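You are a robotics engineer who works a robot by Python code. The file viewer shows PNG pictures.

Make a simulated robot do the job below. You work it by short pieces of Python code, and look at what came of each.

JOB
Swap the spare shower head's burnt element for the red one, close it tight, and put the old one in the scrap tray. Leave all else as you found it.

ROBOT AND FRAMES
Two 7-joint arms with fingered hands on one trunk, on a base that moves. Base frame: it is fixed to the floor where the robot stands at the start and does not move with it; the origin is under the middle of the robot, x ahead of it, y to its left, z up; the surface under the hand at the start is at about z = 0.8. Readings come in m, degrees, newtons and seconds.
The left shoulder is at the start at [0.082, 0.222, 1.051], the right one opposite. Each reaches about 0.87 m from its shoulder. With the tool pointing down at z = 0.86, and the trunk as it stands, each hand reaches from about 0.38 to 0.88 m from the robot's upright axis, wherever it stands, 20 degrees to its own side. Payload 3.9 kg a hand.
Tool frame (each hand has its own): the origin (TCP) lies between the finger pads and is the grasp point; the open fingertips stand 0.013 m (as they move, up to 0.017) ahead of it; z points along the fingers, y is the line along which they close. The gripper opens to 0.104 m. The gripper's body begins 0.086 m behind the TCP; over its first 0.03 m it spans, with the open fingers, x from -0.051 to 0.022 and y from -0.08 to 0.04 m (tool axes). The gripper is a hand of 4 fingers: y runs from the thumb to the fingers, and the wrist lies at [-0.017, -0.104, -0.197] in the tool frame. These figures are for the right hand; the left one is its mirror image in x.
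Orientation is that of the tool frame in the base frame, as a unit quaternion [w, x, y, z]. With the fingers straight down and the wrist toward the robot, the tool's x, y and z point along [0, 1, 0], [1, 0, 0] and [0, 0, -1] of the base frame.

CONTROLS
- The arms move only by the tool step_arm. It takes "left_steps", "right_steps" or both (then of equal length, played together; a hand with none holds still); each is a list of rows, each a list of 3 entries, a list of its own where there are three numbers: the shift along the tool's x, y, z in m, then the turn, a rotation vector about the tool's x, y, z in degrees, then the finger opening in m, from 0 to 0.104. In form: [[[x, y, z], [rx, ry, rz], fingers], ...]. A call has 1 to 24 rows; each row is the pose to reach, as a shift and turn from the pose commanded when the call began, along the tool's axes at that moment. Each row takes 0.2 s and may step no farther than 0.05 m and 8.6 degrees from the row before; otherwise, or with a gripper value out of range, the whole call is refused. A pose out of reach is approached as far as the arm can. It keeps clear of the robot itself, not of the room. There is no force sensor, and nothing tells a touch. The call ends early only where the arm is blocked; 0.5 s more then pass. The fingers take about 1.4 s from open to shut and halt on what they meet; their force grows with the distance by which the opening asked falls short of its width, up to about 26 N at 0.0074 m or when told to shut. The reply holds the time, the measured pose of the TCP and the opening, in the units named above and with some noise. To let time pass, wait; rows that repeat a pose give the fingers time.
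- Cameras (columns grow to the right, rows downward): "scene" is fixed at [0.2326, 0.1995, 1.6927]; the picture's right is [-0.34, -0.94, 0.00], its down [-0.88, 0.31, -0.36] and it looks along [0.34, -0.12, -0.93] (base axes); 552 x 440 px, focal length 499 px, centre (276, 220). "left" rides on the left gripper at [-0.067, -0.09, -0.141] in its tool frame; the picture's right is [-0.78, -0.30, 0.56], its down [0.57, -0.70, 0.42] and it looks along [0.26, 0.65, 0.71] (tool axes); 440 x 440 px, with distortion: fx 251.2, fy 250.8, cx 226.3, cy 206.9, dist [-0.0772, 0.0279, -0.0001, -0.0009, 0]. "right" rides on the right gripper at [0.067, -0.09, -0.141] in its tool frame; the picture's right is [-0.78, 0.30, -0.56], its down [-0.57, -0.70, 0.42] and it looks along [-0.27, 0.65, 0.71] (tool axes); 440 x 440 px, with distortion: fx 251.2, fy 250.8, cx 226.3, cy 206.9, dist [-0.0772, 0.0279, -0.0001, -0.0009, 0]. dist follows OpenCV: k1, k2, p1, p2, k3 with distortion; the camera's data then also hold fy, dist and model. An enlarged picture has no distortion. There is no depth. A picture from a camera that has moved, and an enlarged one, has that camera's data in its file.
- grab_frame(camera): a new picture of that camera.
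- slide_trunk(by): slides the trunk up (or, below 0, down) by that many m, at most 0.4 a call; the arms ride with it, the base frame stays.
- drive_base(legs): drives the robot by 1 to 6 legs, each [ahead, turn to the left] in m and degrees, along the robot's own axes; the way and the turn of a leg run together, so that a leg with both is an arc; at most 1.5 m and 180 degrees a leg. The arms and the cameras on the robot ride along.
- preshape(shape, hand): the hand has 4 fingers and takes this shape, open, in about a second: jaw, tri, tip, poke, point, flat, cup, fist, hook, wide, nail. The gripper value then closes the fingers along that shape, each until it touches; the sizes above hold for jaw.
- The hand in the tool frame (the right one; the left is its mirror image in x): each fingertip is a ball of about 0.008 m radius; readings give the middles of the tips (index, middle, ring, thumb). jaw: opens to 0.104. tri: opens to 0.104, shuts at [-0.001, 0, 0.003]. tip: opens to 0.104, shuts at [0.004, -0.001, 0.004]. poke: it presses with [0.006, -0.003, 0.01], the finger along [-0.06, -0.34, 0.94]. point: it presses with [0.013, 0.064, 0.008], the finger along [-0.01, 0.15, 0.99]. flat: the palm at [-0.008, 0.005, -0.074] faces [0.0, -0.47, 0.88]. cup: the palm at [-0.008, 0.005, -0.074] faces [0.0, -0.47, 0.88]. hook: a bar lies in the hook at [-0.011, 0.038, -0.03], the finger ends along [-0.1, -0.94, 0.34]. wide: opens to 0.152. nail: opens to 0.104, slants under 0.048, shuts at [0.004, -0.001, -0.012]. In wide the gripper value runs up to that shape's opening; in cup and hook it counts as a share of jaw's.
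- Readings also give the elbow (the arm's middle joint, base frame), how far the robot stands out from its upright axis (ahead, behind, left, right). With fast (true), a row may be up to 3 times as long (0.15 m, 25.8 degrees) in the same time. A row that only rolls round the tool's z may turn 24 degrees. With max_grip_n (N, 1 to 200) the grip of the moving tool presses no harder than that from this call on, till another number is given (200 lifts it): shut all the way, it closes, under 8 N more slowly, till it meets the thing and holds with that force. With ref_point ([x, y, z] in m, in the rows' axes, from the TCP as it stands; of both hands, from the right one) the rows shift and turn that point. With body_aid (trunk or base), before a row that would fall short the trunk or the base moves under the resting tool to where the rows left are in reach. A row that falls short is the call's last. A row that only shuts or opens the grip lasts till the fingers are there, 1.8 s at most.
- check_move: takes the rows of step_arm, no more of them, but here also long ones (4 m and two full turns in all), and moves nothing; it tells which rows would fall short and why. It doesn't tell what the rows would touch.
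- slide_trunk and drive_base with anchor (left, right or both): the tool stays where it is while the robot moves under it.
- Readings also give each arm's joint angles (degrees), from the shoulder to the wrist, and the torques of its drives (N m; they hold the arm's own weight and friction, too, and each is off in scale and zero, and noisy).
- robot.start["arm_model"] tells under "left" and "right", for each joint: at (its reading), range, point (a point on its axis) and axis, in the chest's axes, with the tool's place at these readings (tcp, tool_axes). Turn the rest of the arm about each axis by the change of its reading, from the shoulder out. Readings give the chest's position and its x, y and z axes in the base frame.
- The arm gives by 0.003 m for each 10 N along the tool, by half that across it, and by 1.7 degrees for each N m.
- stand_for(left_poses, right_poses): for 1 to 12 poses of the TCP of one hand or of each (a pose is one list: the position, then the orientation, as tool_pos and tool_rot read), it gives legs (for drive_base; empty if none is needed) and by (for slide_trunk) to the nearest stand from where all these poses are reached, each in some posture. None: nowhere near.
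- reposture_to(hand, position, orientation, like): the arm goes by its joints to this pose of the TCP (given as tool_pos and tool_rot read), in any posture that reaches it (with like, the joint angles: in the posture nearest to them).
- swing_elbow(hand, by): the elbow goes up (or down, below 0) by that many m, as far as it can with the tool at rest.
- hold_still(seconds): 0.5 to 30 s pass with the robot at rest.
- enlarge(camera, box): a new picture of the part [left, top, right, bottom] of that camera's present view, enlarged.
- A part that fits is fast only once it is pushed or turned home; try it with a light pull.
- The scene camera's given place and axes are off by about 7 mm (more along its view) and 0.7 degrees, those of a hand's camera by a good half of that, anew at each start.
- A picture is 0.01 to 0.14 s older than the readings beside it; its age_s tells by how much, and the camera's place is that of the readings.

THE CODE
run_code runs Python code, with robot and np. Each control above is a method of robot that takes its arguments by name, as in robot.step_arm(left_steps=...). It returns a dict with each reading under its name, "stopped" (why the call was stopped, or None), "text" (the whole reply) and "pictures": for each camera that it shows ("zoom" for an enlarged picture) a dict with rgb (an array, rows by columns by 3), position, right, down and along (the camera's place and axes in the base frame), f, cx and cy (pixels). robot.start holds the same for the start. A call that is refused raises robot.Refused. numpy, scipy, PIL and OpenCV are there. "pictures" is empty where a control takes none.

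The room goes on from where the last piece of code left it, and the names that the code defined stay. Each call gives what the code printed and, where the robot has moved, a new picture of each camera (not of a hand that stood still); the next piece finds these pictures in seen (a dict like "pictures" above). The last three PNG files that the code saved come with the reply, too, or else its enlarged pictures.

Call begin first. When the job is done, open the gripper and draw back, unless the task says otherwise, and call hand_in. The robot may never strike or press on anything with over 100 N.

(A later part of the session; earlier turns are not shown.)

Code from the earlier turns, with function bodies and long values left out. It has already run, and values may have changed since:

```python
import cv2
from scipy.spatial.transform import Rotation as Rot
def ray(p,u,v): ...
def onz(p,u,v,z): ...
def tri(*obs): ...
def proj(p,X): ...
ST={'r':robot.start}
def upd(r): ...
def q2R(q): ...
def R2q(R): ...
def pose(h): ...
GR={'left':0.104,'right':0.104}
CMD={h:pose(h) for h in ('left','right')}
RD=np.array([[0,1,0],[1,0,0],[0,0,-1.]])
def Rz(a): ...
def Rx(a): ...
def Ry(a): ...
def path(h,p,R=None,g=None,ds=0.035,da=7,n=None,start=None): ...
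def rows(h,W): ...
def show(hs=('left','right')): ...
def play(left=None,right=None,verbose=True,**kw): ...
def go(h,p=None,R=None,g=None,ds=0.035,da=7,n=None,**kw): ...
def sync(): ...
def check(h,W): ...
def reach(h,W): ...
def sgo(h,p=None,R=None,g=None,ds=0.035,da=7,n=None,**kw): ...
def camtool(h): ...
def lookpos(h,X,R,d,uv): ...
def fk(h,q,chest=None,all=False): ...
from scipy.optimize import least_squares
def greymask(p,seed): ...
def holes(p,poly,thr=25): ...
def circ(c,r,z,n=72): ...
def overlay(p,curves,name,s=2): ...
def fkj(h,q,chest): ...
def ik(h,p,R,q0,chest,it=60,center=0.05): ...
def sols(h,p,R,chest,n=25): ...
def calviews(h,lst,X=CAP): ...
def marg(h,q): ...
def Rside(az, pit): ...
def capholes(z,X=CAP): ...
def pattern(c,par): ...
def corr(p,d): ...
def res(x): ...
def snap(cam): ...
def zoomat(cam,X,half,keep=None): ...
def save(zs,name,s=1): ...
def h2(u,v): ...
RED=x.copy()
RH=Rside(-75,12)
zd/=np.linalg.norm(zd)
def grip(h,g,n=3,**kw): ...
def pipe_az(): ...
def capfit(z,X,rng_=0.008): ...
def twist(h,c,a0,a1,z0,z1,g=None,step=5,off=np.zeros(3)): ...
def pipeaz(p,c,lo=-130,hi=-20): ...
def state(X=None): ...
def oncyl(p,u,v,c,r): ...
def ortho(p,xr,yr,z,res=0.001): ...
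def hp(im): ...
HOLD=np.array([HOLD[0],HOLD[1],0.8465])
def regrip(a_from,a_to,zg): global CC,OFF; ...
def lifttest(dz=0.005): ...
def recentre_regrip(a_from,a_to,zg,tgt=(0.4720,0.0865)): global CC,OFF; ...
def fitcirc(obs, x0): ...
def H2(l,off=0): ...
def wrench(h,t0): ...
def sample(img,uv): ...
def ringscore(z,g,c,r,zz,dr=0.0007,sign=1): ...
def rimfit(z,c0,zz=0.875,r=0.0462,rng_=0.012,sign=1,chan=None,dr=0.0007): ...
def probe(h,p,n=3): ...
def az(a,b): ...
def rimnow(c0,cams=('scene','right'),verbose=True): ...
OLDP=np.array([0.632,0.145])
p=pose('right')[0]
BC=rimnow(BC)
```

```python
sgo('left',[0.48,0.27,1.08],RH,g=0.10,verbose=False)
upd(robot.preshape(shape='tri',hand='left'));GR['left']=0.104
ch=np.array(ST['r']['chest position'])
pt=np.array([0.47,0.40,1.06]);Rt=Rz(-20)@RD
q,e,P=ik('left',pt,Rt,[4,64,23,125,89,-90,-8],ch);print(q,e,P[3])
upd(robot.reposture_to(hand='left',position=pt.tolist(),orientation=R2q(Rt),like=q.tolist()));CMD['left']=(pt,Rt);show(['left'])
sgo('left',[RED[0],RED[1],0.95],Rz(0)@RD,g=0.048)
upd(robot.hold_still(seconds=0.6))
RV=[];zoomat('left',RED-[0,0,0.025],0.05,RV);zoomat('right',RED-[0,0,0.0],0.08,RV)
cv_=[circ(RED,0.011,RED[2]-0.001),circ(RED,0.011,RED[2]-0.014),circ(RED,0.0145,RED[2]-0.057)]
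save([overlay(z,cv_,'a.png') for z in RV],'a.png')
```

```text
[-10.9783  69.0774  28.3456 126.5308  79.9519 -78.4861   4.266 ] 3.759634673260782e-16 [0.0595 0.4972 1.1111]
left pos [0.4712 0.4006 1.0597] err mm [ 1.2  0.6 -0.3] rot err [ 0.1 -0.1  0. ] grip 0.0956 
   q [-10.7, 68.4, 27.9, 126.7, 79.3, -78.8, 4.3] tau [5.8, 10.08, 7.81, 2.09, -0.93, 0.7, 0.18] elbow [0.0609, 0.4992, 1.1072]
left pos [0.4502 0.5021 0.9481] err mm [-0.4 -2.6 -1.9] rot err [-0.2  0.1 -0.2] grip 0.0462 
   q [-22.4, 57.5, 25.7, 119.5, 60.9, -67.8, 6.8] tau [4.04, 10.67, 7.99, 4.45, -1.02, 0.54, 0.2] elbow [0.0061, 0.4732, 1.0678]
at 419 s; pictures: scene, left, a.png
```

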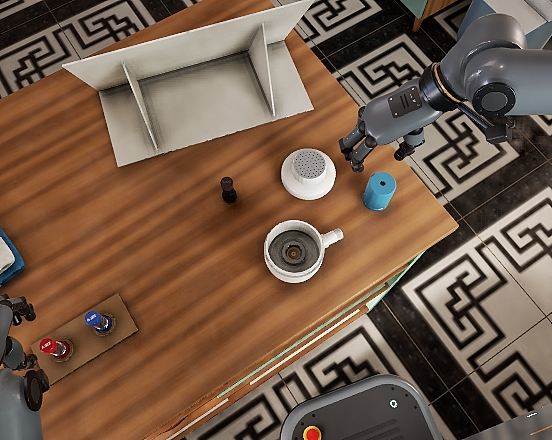

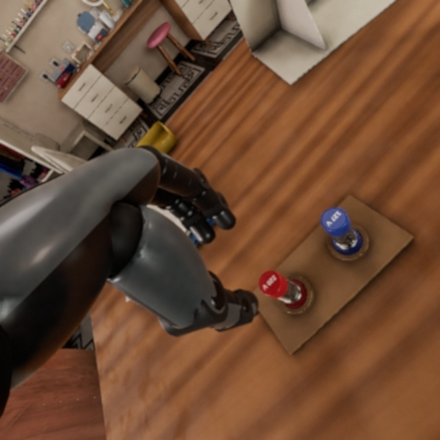

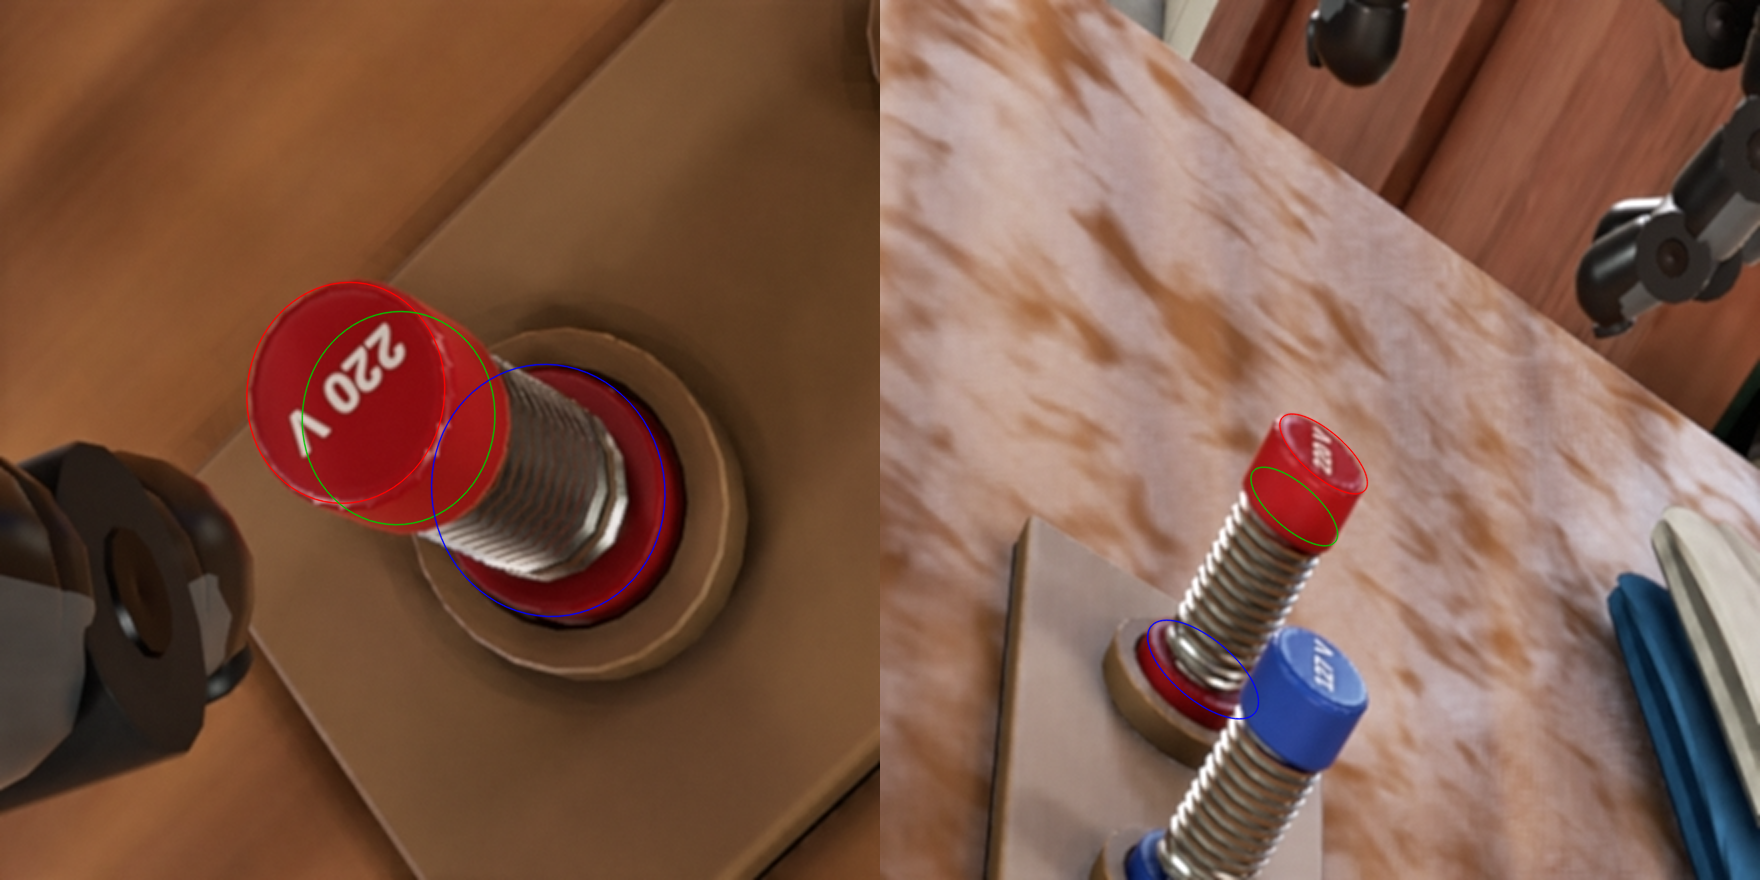

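```python
def avgpose(h,n=3):
    P=[]
    for i in range(n):
        upd(robot.hold_still(seconds=0.5));P.append(pose(h)[0])
    return np.mean(P,0)
tgt=np.array([0.4500,0.5044,0.8712])
sgo('left',tgt+[0,0,0.03],ds=0.012,verbose=False)
sgo('left',tgt,ds=0.006,verbose=False)
e=avgpose('left')-tgt;print(e)
go('left',tgt-0.7*e,n=2,verbose=False);print(avgpose('left')-tgt)
for g in (0.03,0.02,0.005): grip('left',g)
T0={h:np.array(ST['r'][h+'_joint torques']) for h in CMD}
p0=CMD['left'][0].copy()
ims=[zoomat('left',RED-[0,0,0.035],0.05)]
for dz in (0.004,0.008): probe('left',p0+[0,0,dz],n=4);ims.append(zoomat('left',RED-[0,0,0.035],0.05))
save(ims,'a.png',1.4)
```

```text
[-0.0004  0.0009 -0.0003]
[ 0.0007  0.0002 -0.0006]
left asked 0.03 width 0.029 [[-0.0085, 0.0226, 0.0041], [0.0109, 0.0228, 0.0043], [0.0297, -0.0058, -0.0528], [0.0001, -0.0243, 0.003]]
left asked 0.02 width 0.0195 [[-0.0077, 0.0181, 0.0038], [0.0114, 0.0176, 0.0033], [0.0301, -0.0072, -0.0547], [0.0005, -0.019, 0.0026]]
left asked 0.005 width 0.0121 [[-0.009, 0.015, 0.0042], [0.0116, 0.0151, 0.0037], [0.0301, -0.0059, -0.0619], [0.0007, -0.0138, 0.0031]]
[0.4503 0.5038 0.8754] err [-0.9  0.2 -0.2] fk [0.4496 0.5058 0.8749] W [ 0.26 -0.28  0.75 -0.03  0.27 -0.03] w 0.0121
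[0.4503 0.5038 0.8794] err [ 0.8 -0.4 -0.2] fk [0.4497 0.5052 0.8791] W [ 0.8   1.25  1.08 -0.38  0.41 -0.32] w 0.0122
at 431 s; pictures: scene, left, a.png
```

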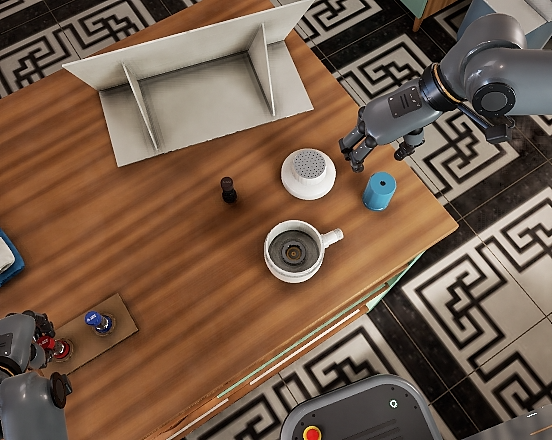

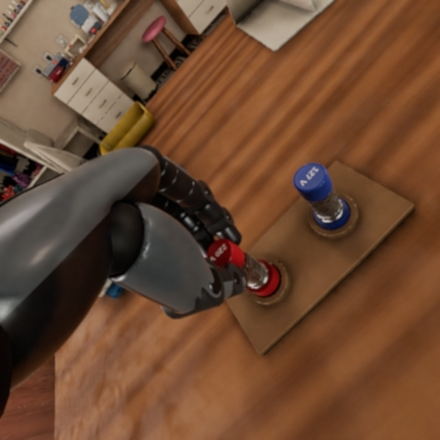

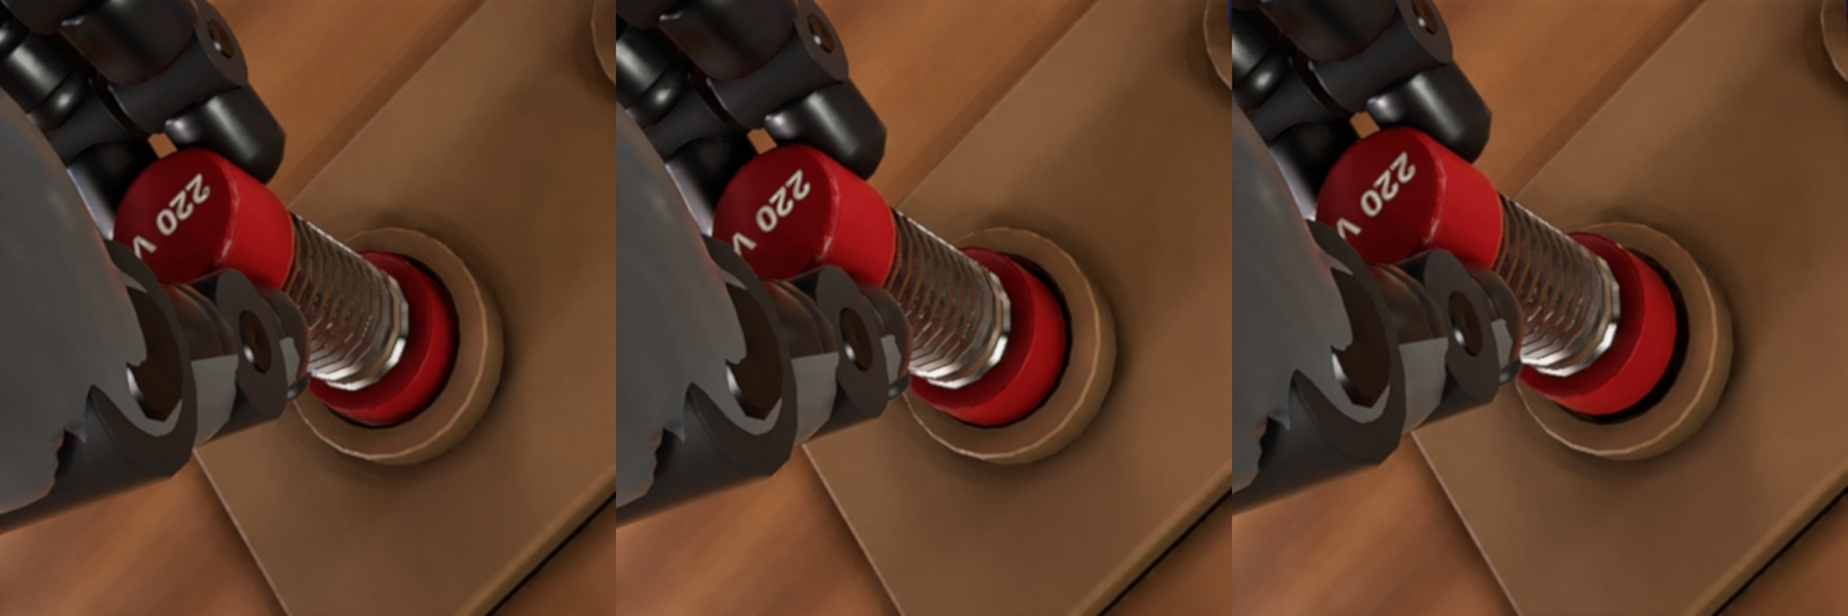

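```python
sgo('left',p0+[0,0,0.03],ds=0.006,verbose=False)
sgo('left',p0+[0,0,0.13],ds=0.02,verbose=False)
sgo('right',[0.51,-0.085,1.03],Rz(90)@RD,verbose=False)
BC=np.array([0.4713,0.0701])
sgo('left',[BC[0],BC[1],0.985],Rz(-60)@RD,ds=0.025,da=5,verbose=False)
sgo('left',[BC[0],BC[1],0.925],ds=0.01)
upd(robot.hold_still(seconds=0.6))
def insview(name='a.png',dz=-0.0625,half=0.04,zc=0.855):
    p=pose('left')[0]
    zs=[zoomat(c,[BC[0],BC[1],zc],half) for c in ('left','right')]
    cv_=[circ(p,0.011,p[2]+0.004),circ(p,0.0145,p[2]+dz),circ(p,0.0145,p[2]+dz+0.01),circ(BC,0.0151,0.845),circ(BC,0.022,0.845)]
    save([overlay(z,cv_,name) for z in zs],name);return zs
IV=insview(half=0.05,zc=0.865)
print([rimfit(z,BC,r=0.046,rng_=0.004) for z in IV])
```

```text
left pos [0.4709 0.0688 0.9262] err mm [-0.4 -1.3  1.2] rot err [0.1 0.  0. ] grip 0.0126 
   q [26.1, 52.0, -38.0, 130.3, 57.3, -68.1, 4.1] tau [9.79, 3.36, 7.19, 4.86, -0.95, 0.63, 0.16] elbow [0.2105, 0.4278, 1.0454]
[(array([0.4723, 0.0703]), 0.54), (array([0.4719, 0.0673]), 0.67)]
at 441 s; pictures: scene, right, left, a.png
```

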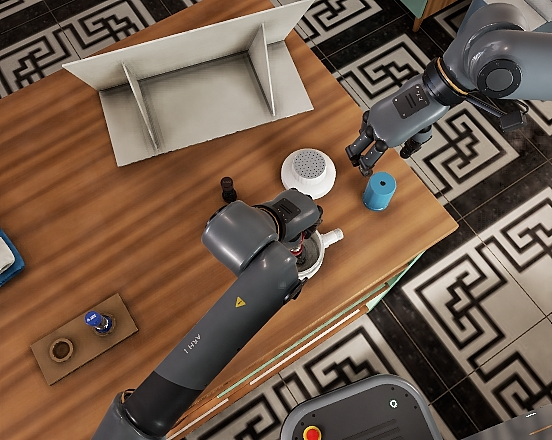

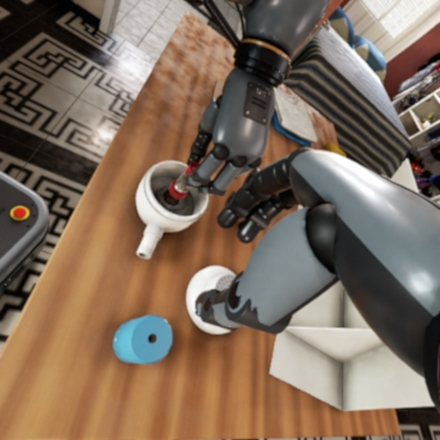

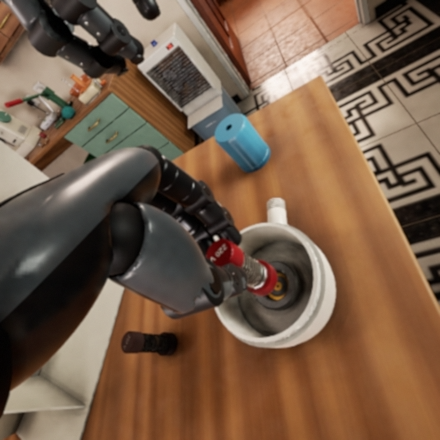

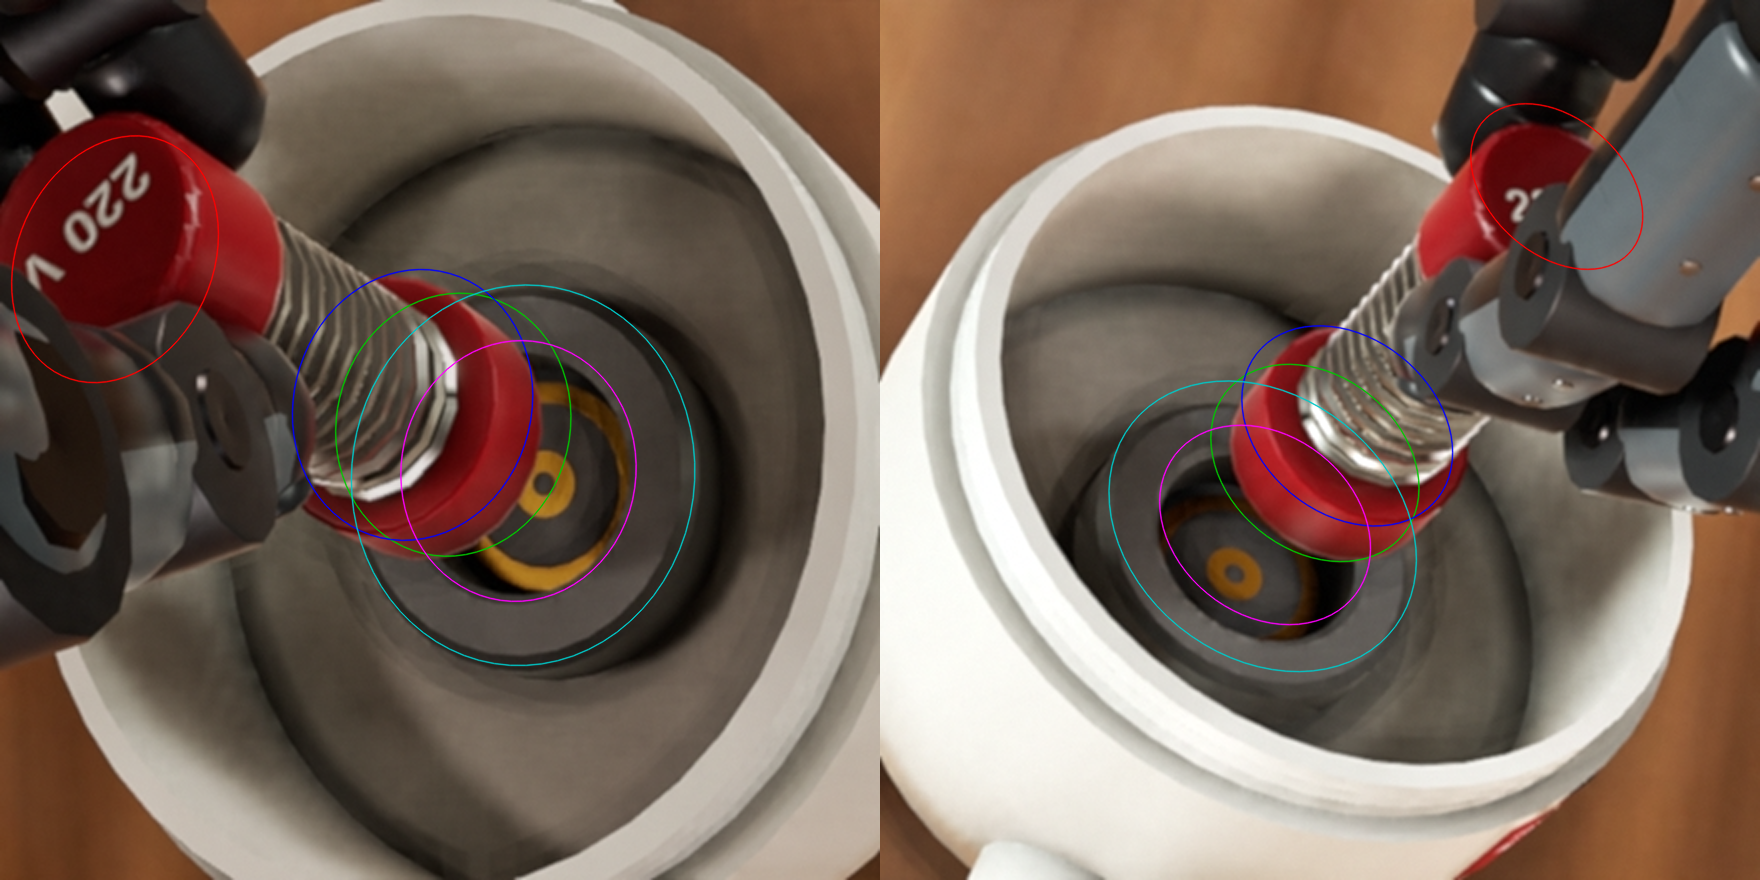

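```python
def ring3(c,ax,r,n=90):
    ax=ax/np.linalg.norm(ax);u=np.cross(ax,[1,0,0]);u/=np.linalg.norm(u);v=np.cross(ax,u)
    a=np.linspace(0,2*np.pi,n)[:,None];return c+r*(np.cos(a)*u+np.sin(a)*v)
def hullsd(z,rings,pts):
    uv=np.vstack([proj(z,r) for r in rings]).astype(np.float32)
    from scipy.spatial import ConvexHull
    E=ConvexHull(uv.astype(float)).equations
    return (pts@E[:,:2].T+E[:,2]).max(1)
def redmask(z):
    im=cv2.GaussianBlur(z['rgb'],(0,0),0.8).astype(float)
    return ((im[...,0]-1.6*im[...,1]>18)&(im[...,0]>1.9*im[...,1])&(im[...,2]>0.6*im[...,1])).astype(np.uint8)
def contour(m,minlen=60):
    cs,_=cv2.findContours(m,cv2.RETR_EXTERNAL,cv2.CHAIN_APPROX_NONE)
    return np.vstack([c[:,0] for c in cs if len(c)>minlen]).astype(float)
def alignview(z,c):
    # shift the camera so that the body's rim is where it is known to be
    c2,s=rimfit(z,c,r=0.046,rng_=0.005);z=dict(z);z['position']=z['position']+np.r_[c[:2]-c2,0];return z
def elem_rings(x):
    F=x[:3];ax=np.array([x[3],x[4],1]);ax/=np.linalg.norm(ax)
    foot=[ring3(F,ax,0.0135),ring3(F+0.001*ax,ax,0.0145),ring3(F+0.0095*ax,ax,0.0145)]
    head=[ring3(F+0.052*ax,ax,0.0115),ring3(F+0.066*ax,ax,0.0115),ring3(F+0.067*ax,ax,0.0105)]
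    return foot,head
def elemfit(zs,x0,zprior):
    PT_=[contour(redmask(z))[::2] for z in zs]
    x=np.array(x0,float)
    def sd(x):
        foot,head=elem_rings(x);out=[]
        for z,P in zip(zs,PT_):
            mm=np.linalg.norm(x[:3]-z['position'])/z['f']*1000
            out.append((np.minimum(hullsd(z,foot,P),hullsd(z,head,P))+0.5)*mm)
        return np.concatenate(out)
    for fs in (1.5,0.7,0.3):
        d0=sd(x);keep=(d0<4*fs)&(d0>-2*fs)
        s=least_squares(lambda x:np.r_[sd(x)[keep],(x[2]-zprior)*1000*3],x,loss='cauchy',f_scale=fs,x_scale=[.001]*3+[.02]*2,diff_step=None,jac='3-point');x=s.x
    return x,int(keep.sum())
def drawfit(zs,x,name='a.png'):
    foot,head=elem_rings(x)
    cv_=[foot[1],foot[2],head[0],head[1],circ(BC,0.0151,0.845),circ(BC,0.0215,0.845)]
    save([overlay(z,cv_,name) for z in zs],name)
ZA=[alignview(z,BC) for z in IV]
p=pose('left')[0]
x,n=elemfit(ZA,[p[0],p[1],p[2]-0.0625,0,0],p[2]-0.0628);print(x,n,'foot-socket mm',(x[:2]-BC)*1000,'tilt deg',np.degrees(x[3:]))
drawfit(ZA,x)
```

```text
[ 0.4719  0.0704  0.8663 -0.0092 -0.0592] 272 foot-socket mm [0.6081 0.349 ] tilt deg [-0.5295 -3.3905]
at 441 s; pictures: a.png
```

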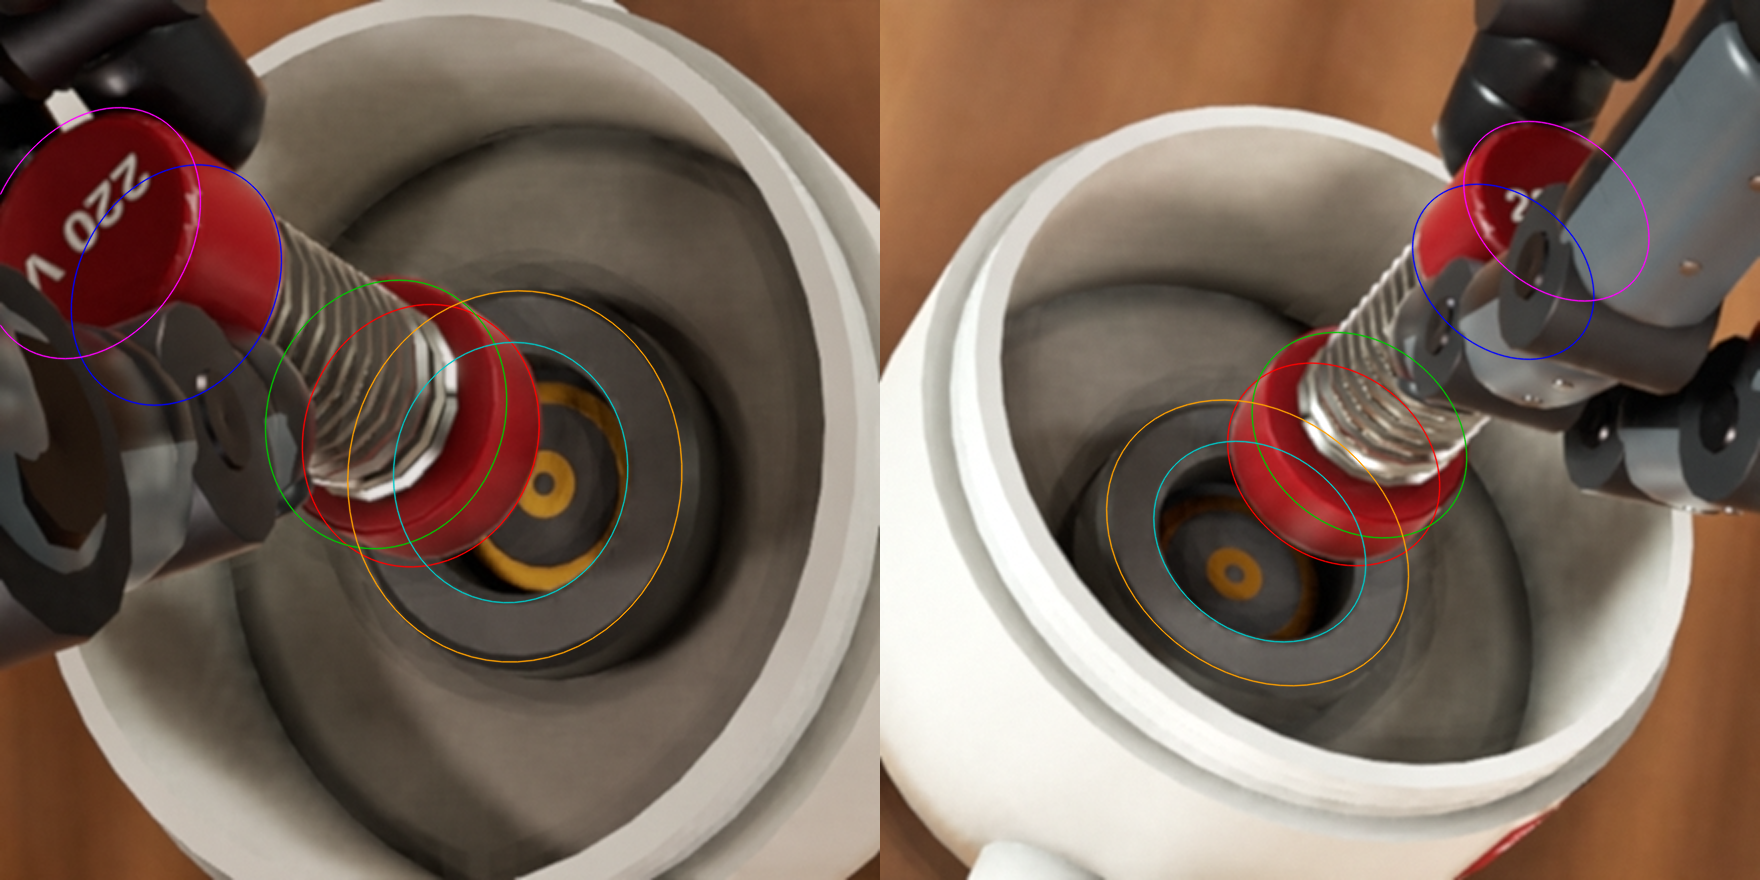

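```python
def correct(h,pivot,tilt,shift,gain=1.0,**kw):
    ax=np.array([tilt[0],tilt[1],1.]);ax/=np.linalg.norm(ax)
    rv=np.cross(ax,[0,0,1])*gain;Q=Rot.from_rotvec(rv).as_matrix()
    p,R=CMD[h]
    return go(h,pivot+Q@(p-pivot)+shift,Q@R,ds=0.004,da=1.5,verbose=False,**kw)
correct('left',x[:3],x[3:],np.r_[BC-x[:2],0.850-x[2]],0.85)
upd(robot.hold_still(seconds=0.6))
def measure():
    zs=[alignview(zoomat(c,[BC[0],BC[1],0.865],0.055),BC) for c in ('left','right')]
    p,R=pose('left');F=p+R@FOOT
    x,n=elemfit(zs,[F[0],F[1],F[2],0,0],F[2]);print(x,n,'foot-socket mm',(x[:2]-BC)*1000,'tilt deg',np.degrees(x[3:]))
    drawfit(zs,x);return x
pp,RR=IV[0]['tool'];FOOT=RR.T@(x[:3]-pp);print(FOOT)
x=measure();show(['left'])
```

```text
[ 0.0019 -0.0008  0.0601]
[ 0.4727  0.0716  0.8494 -0.0013 -0.0048] 282 foot-socket mm [1.3957 1.4518] tilt deg [-0.075  -0.2728]
left pos [0.4712 0.0741 0.9085] err mm [ 0.   1.4 -0.2] rot err [-0.   0.2 -0.2] grip 0.0118 
   q [22.9, 52.4, -37.1, 128.8, 58.8, -63.7, 1.0] tau [9.89, 4.57, 7.34, 4.96, -0.84, 0.66, 0.07] elbow [0.1943, 0.4335, 1.0426]
at 443 s; pictures: scene, left, a.png
```

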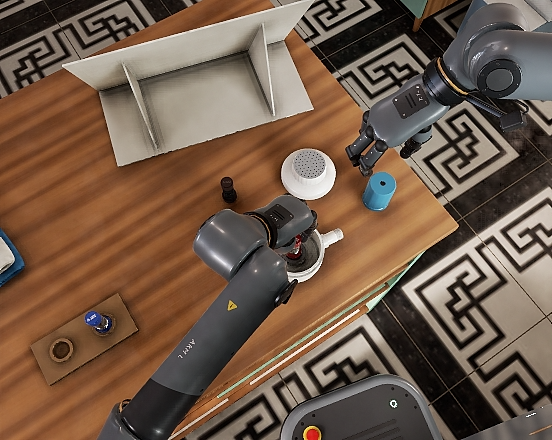

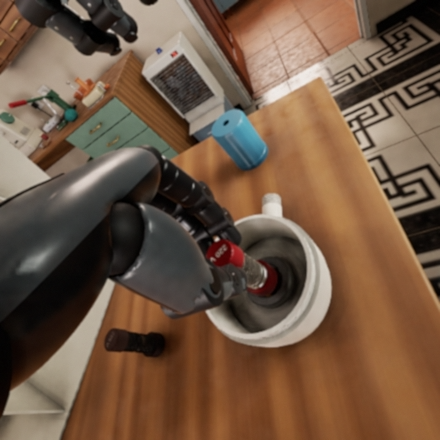

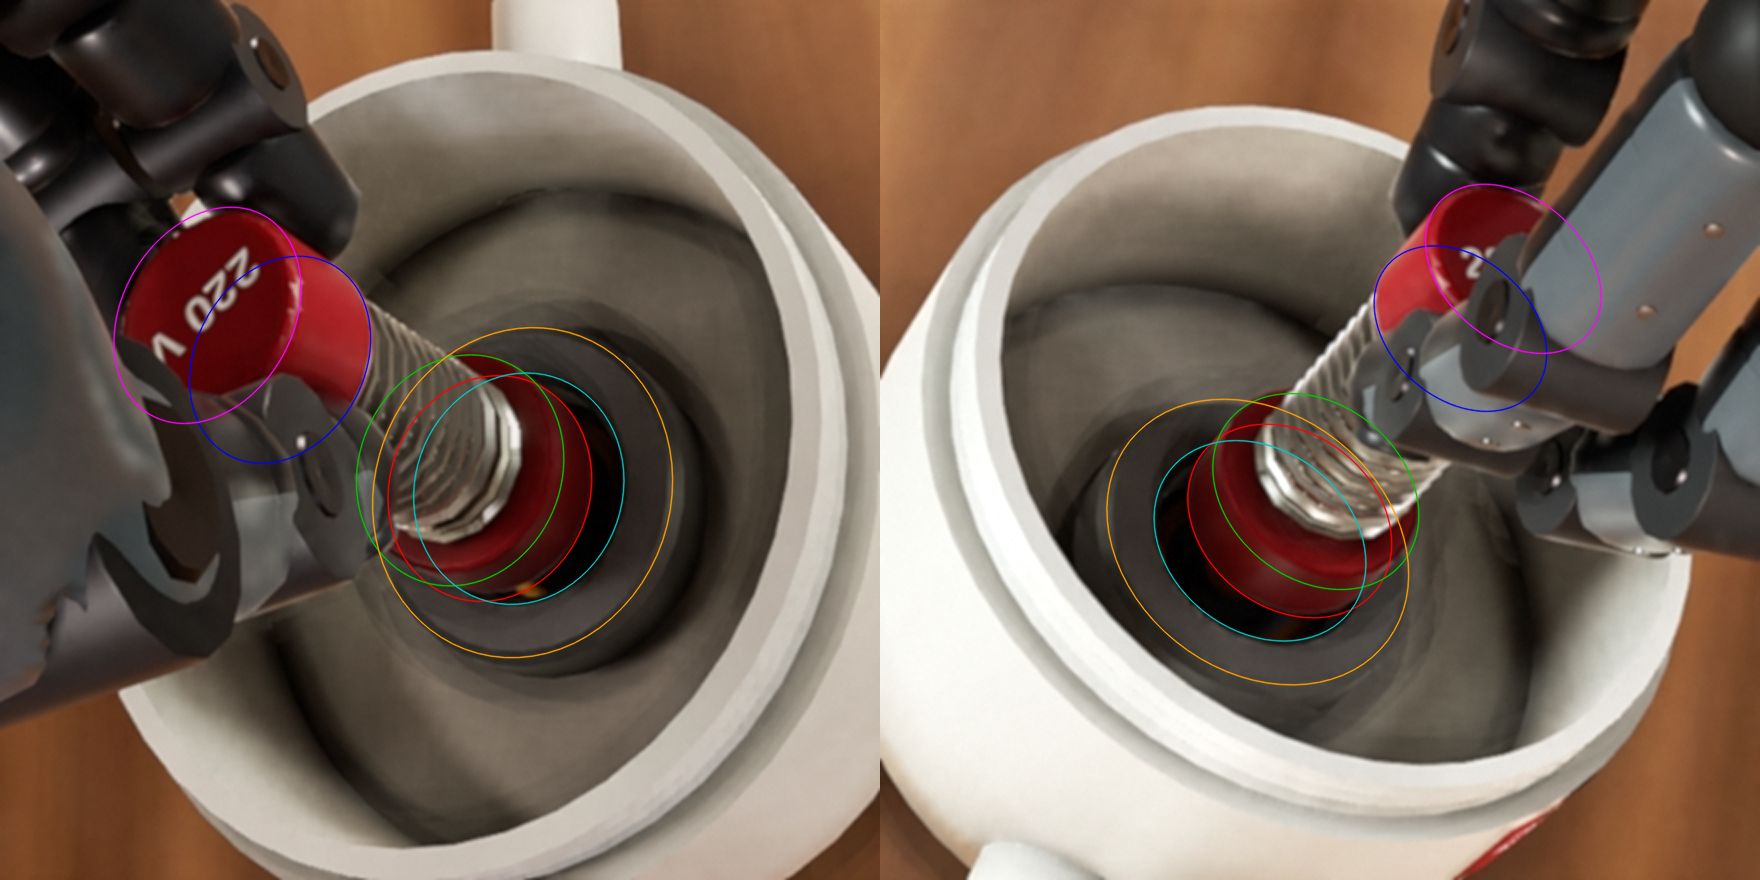

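```python
go('left',CMD['left'][0]+[-0.0016,-0.0016,-0.002],n=3,verbose=False);upd(robot.hold_still(seconds=0.6))
x=measure();show(['left'])
```

```text
[ 0.4716  0.0694  0.8473 -0.001  -0.0028] 273 foot-socket mm [ 0.2954 -0.7197] tilt deg [-0.0561 -0.1625]
left pos [0.4701 0.0709 0.9068] err mm [ 0.5 -0.2  0.1] rot err [-0.1  0.3 -0.1] grip 0.0118 
   q [22.7, 52.1, -37.5, 128.9, 58.3, -63.5, 1.1] tau [9.74, 3.83, 7.3, 5.16, -0.8, 0.62, 0.18] elbow [0.1992, 0.4309, 1.0398]
at 445 s; pictures: scene, a.png
```

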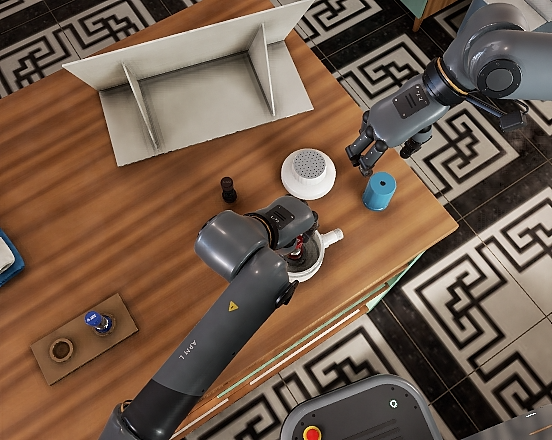

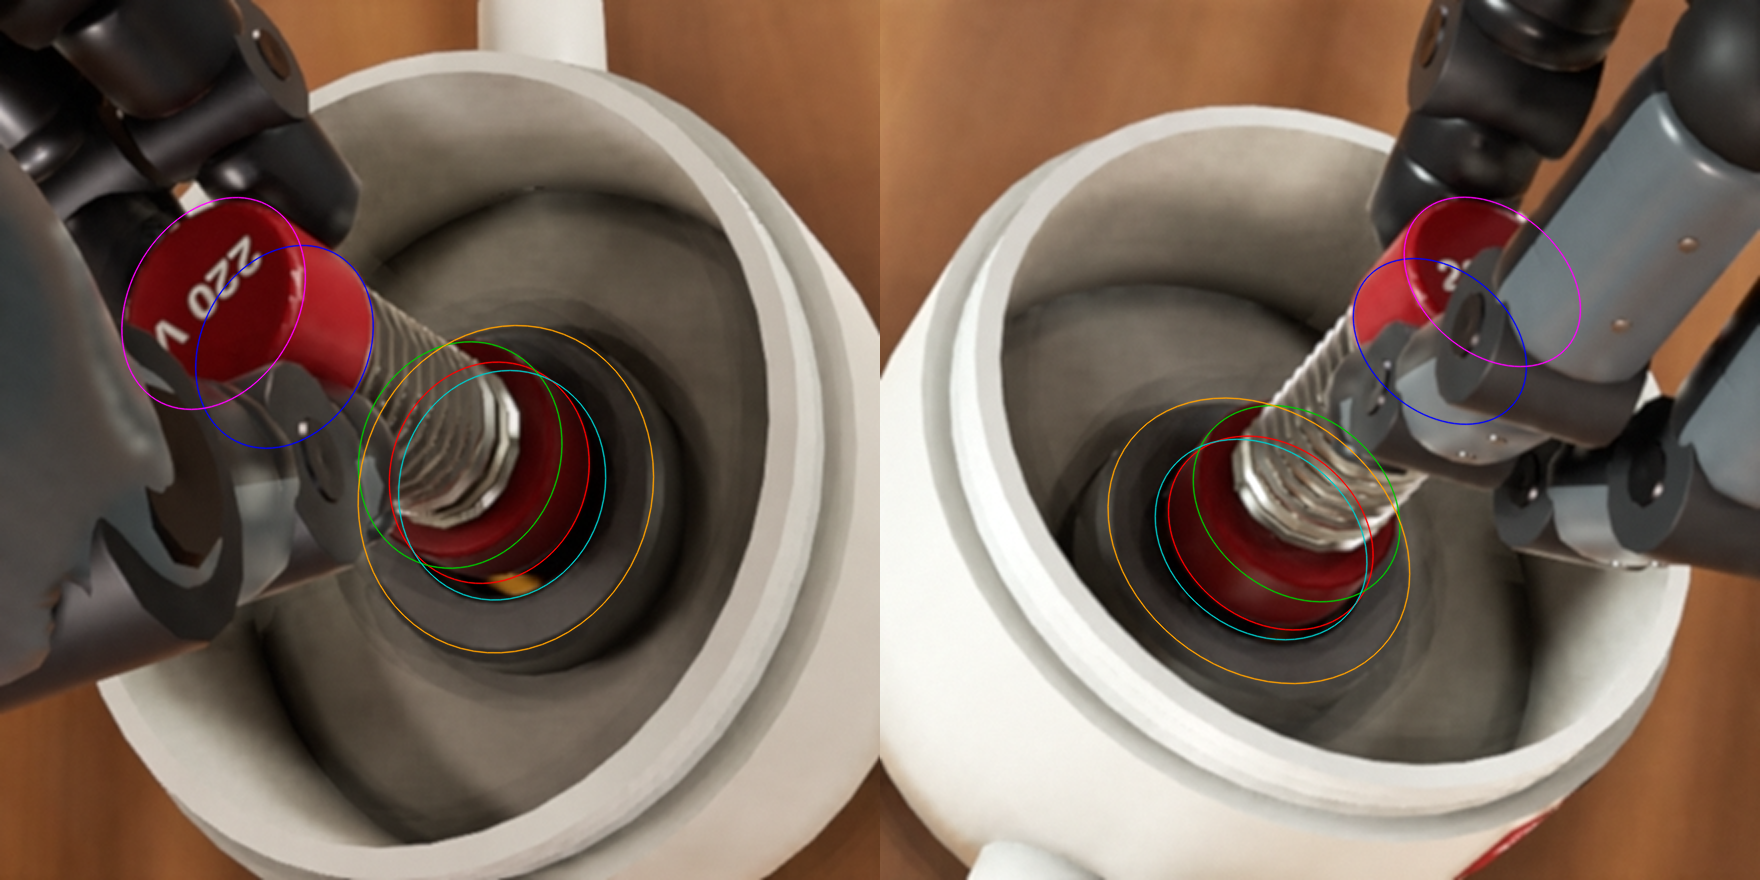

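```python
p0=CMD['left'][0]+[-0.0003,0.0005,0]
go('left',p0,n=2,verbose=False)
T0={h:np.array(ST['r'][h+'_joint torques']) for h in CMD}
for dz in (0.003,0.006,0.008,0.010):
    probe('left',p0-[0,0,dz],n=3)
    if wrench('left',T0['left'])[2]<-7: break
x=measure()
```

```text
[0.4693 0.0716 0.9037] err [-0.3  0.7  0.1] fk [0.4694 0.0721 0.9041] W [-0.78  1.54  0.81 -0.33 -0.1  -0.09] w 0.0116
[0.4693 0.0716 0.9007] err [ 1.2 -0.1  0.1] fk [0.4697 0.0716 0.9013] W [-1.25 -0.68  0.56  0.08 -0.16  0.21] w 0.0122
[0.4693 0.0716 0.8987] err [1.2 1.  0.3] fk [0.4694 0.0712 0.9   ] W [-1.04 -0.48  1.04  0.1  -0.01  0.09] w 0.0122
[0.4693 0.0716 0.8967] err [ 0.9 -0.4 -0.3] fk [0.4693 0.0714 0.8977] W [ 0.74 -2.54 -0.09  0.42  0.19 -0.04] w 0.0122
[ 0.4712  0.0703  0.8374 -0.0125  0.0116] 177 foot-socket mm [-0.0675  0.2038] tilt deg [-0.7172  0.6671]
at 449 s; pictures: scene, left, a.png
```

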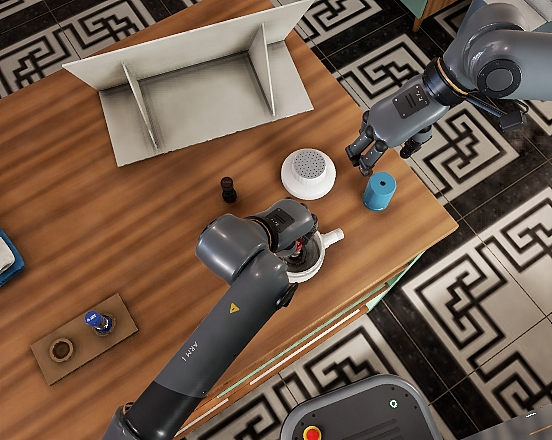

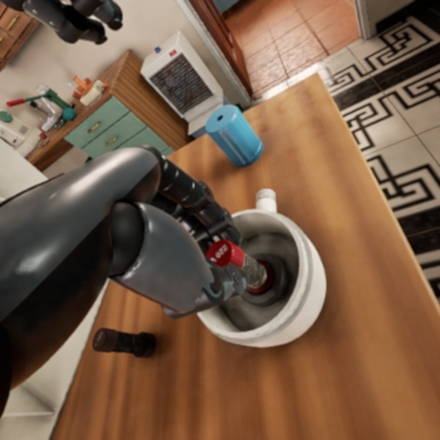

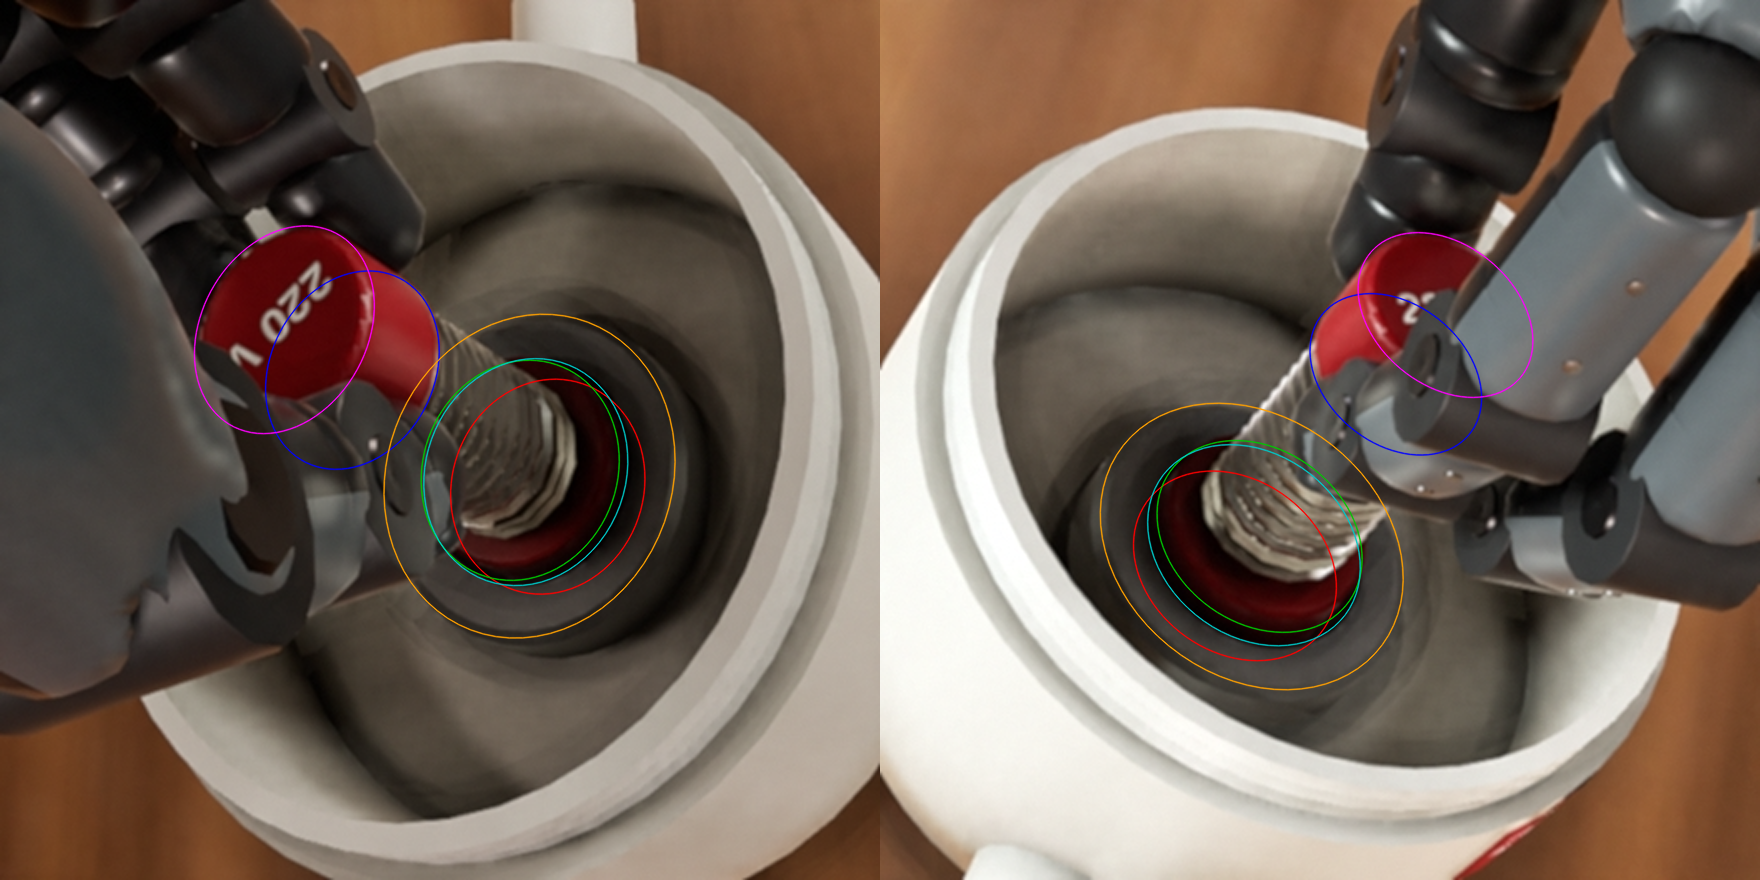

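```python
for dz in (0.0115,0.013,0.0145,0.016,0.0175,0.019,0.0205):
    probe('left',p0-[0,0,dz],n=3)
    if wrench('left',T0['left'])[2]<-17: break
x=measure();print(ST['r']['left_fingertips'])
```

```text
[0.4693 0.0716 0.8952] err [-0.4  0.9 -0.7] fk [0.4693 0.0723 0.8953] W [-2.52  1.49  1.03 -0.24 -0.3   0.15] w 0.0122
[0.4693 0.0716 0.8937] err [0.1 0.7 0.3] fk [0.4693 0.0718 0.8947] W [-0.83 -0.71 -1.14  0.35  0.06  0.06] w 0.0123
[0.4693 0.0716 0.8922] err [1.1 0.  2.3] fk [0.4698 0.0709 0.8948] W [-1.26 -0.49 -3.    0.46  0.14  0.04] w 0.0123
[0.4693 0.0716 0.8907] err [ 1.1 -0.1  3.7] fk [0.4697 0.0713 0.8943] W [-3.2   0.21 -5.01  0.12 -0.17  0.2 ] w 0.0122
[0.4693 0.0716 0.8892] err [ 1.  -0.2  5. ] fk [0.4699 0.0717 0.8949] W [ -2.11  -2.02 -10.86   0.23  -0.37   0.29] w 0.0122
[0.4693 0.0716 0.8877] err [ 1.  -0.2  6.3] fk [0.4694 0.0711 0.8948] W [ -2.42  -2.44 -10.74   0.39  -0.03   0.14] w 0.0122
[0.4693 0.0716 0.8862] err [ 0.7 -0.3  7.6] fk [0.4693 0.0713 0.8939] W [ -1.31   1.77 -12.49  -0.23   0.01  -0.06] w 0.0123
[ 0.4718  0.0701  0.835  -0.008  -0.0003] 181 foot-socket mm [ 0.5248 -0.0051] tilt deg [-0.4601 -0.0168]
[[-0.009, 0.015, 0.0042], [0.0108, 0.014, 0.0029], [0.0298, -0.0044, -0.0644], [-0.0003, -0.0144, 0.0028]]
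at 454 s; pictures: scene, left, a.png
```

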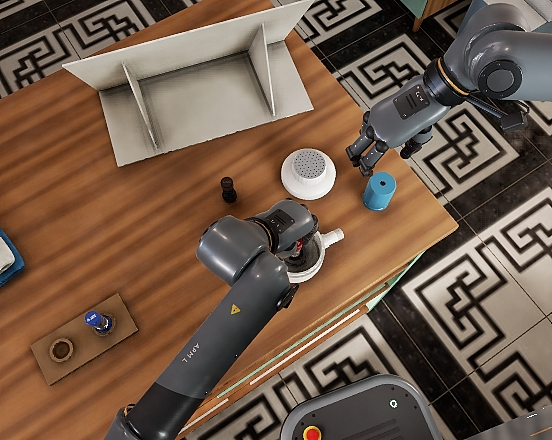

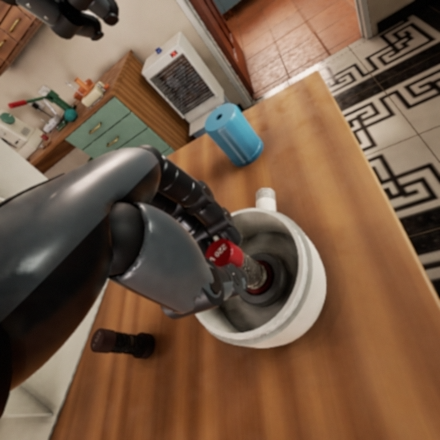

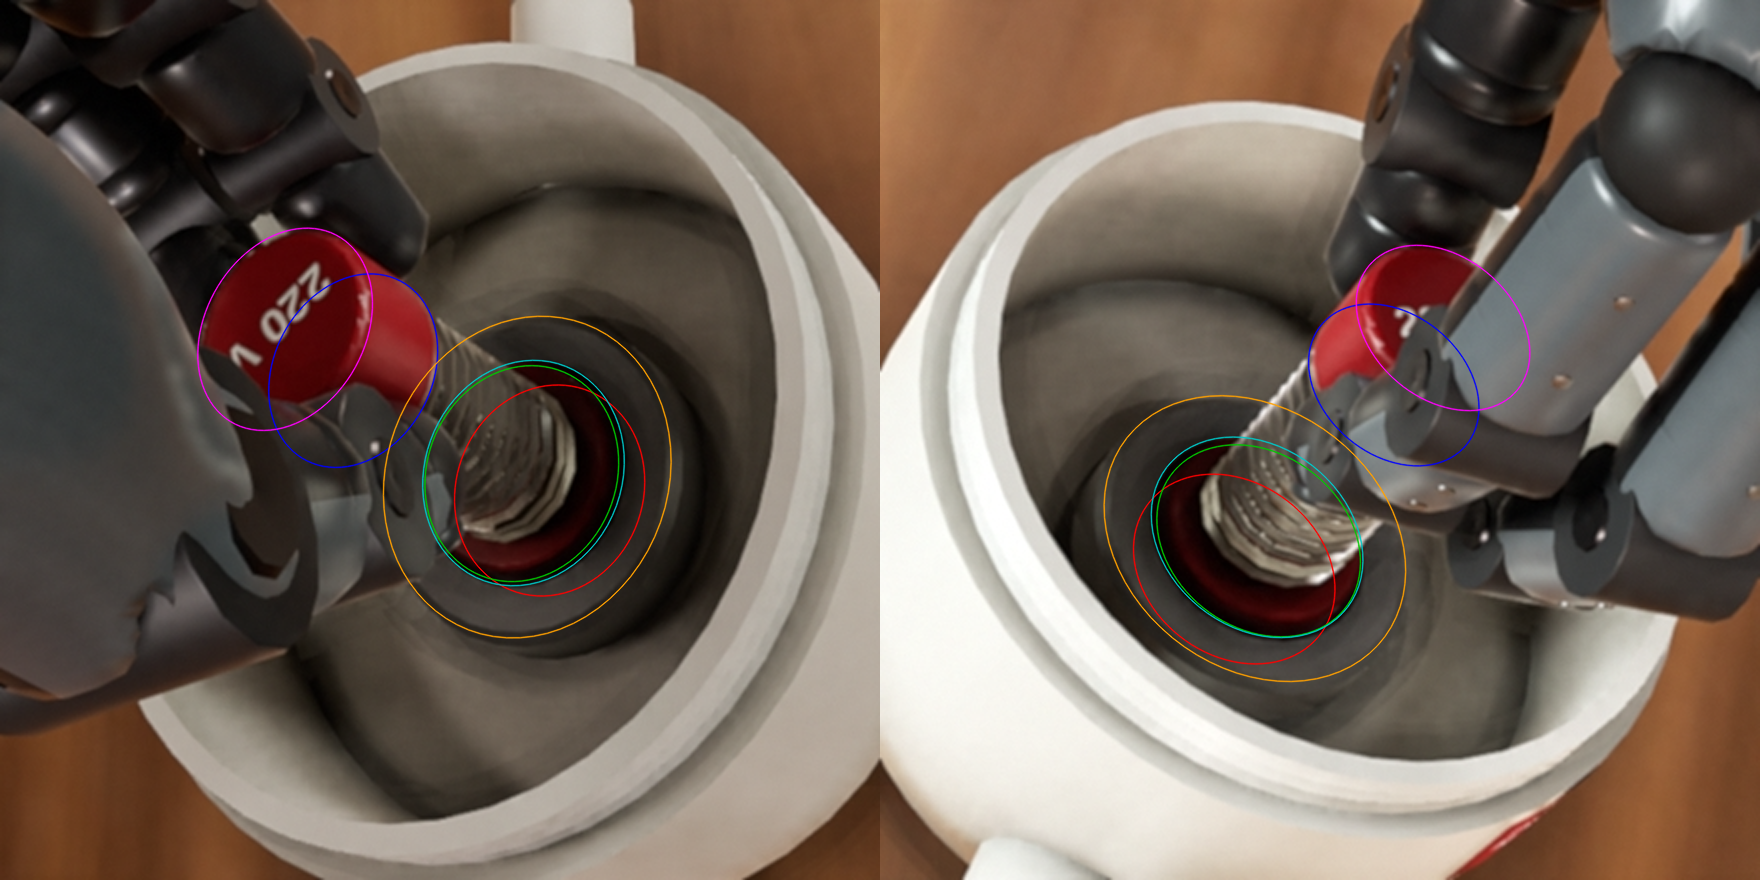

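```python
go('left',p0-[0,0,0.0123],n=4,verbose=False)
za=zoomat('right',[BC[0],BC[1],0.86],0.075)
probe('left',p0-[0,0,0.0063],n=5)
zb=zoomat('right',[BC[0],BC[1],0.86],0.075)
print(rimfit(za,BC,r=0.046),rimfit(zb,BC,r=0.046))
save([za,zb],'a.png',2)
```

```text
[0.4693 0.0716 0.9004] err [-0.4  0.6 -1.3] fk [0.4685 0.0721 0.8997] W [ 0.22 -2.06  3.08  0.56  0.02  0.21] w 0.0117
(array([0.4707, 0.0663]), 0.62) (array([0.4709, 0.0715]), 0.6)
at 456 s; pictures: scene, left, a.png
```

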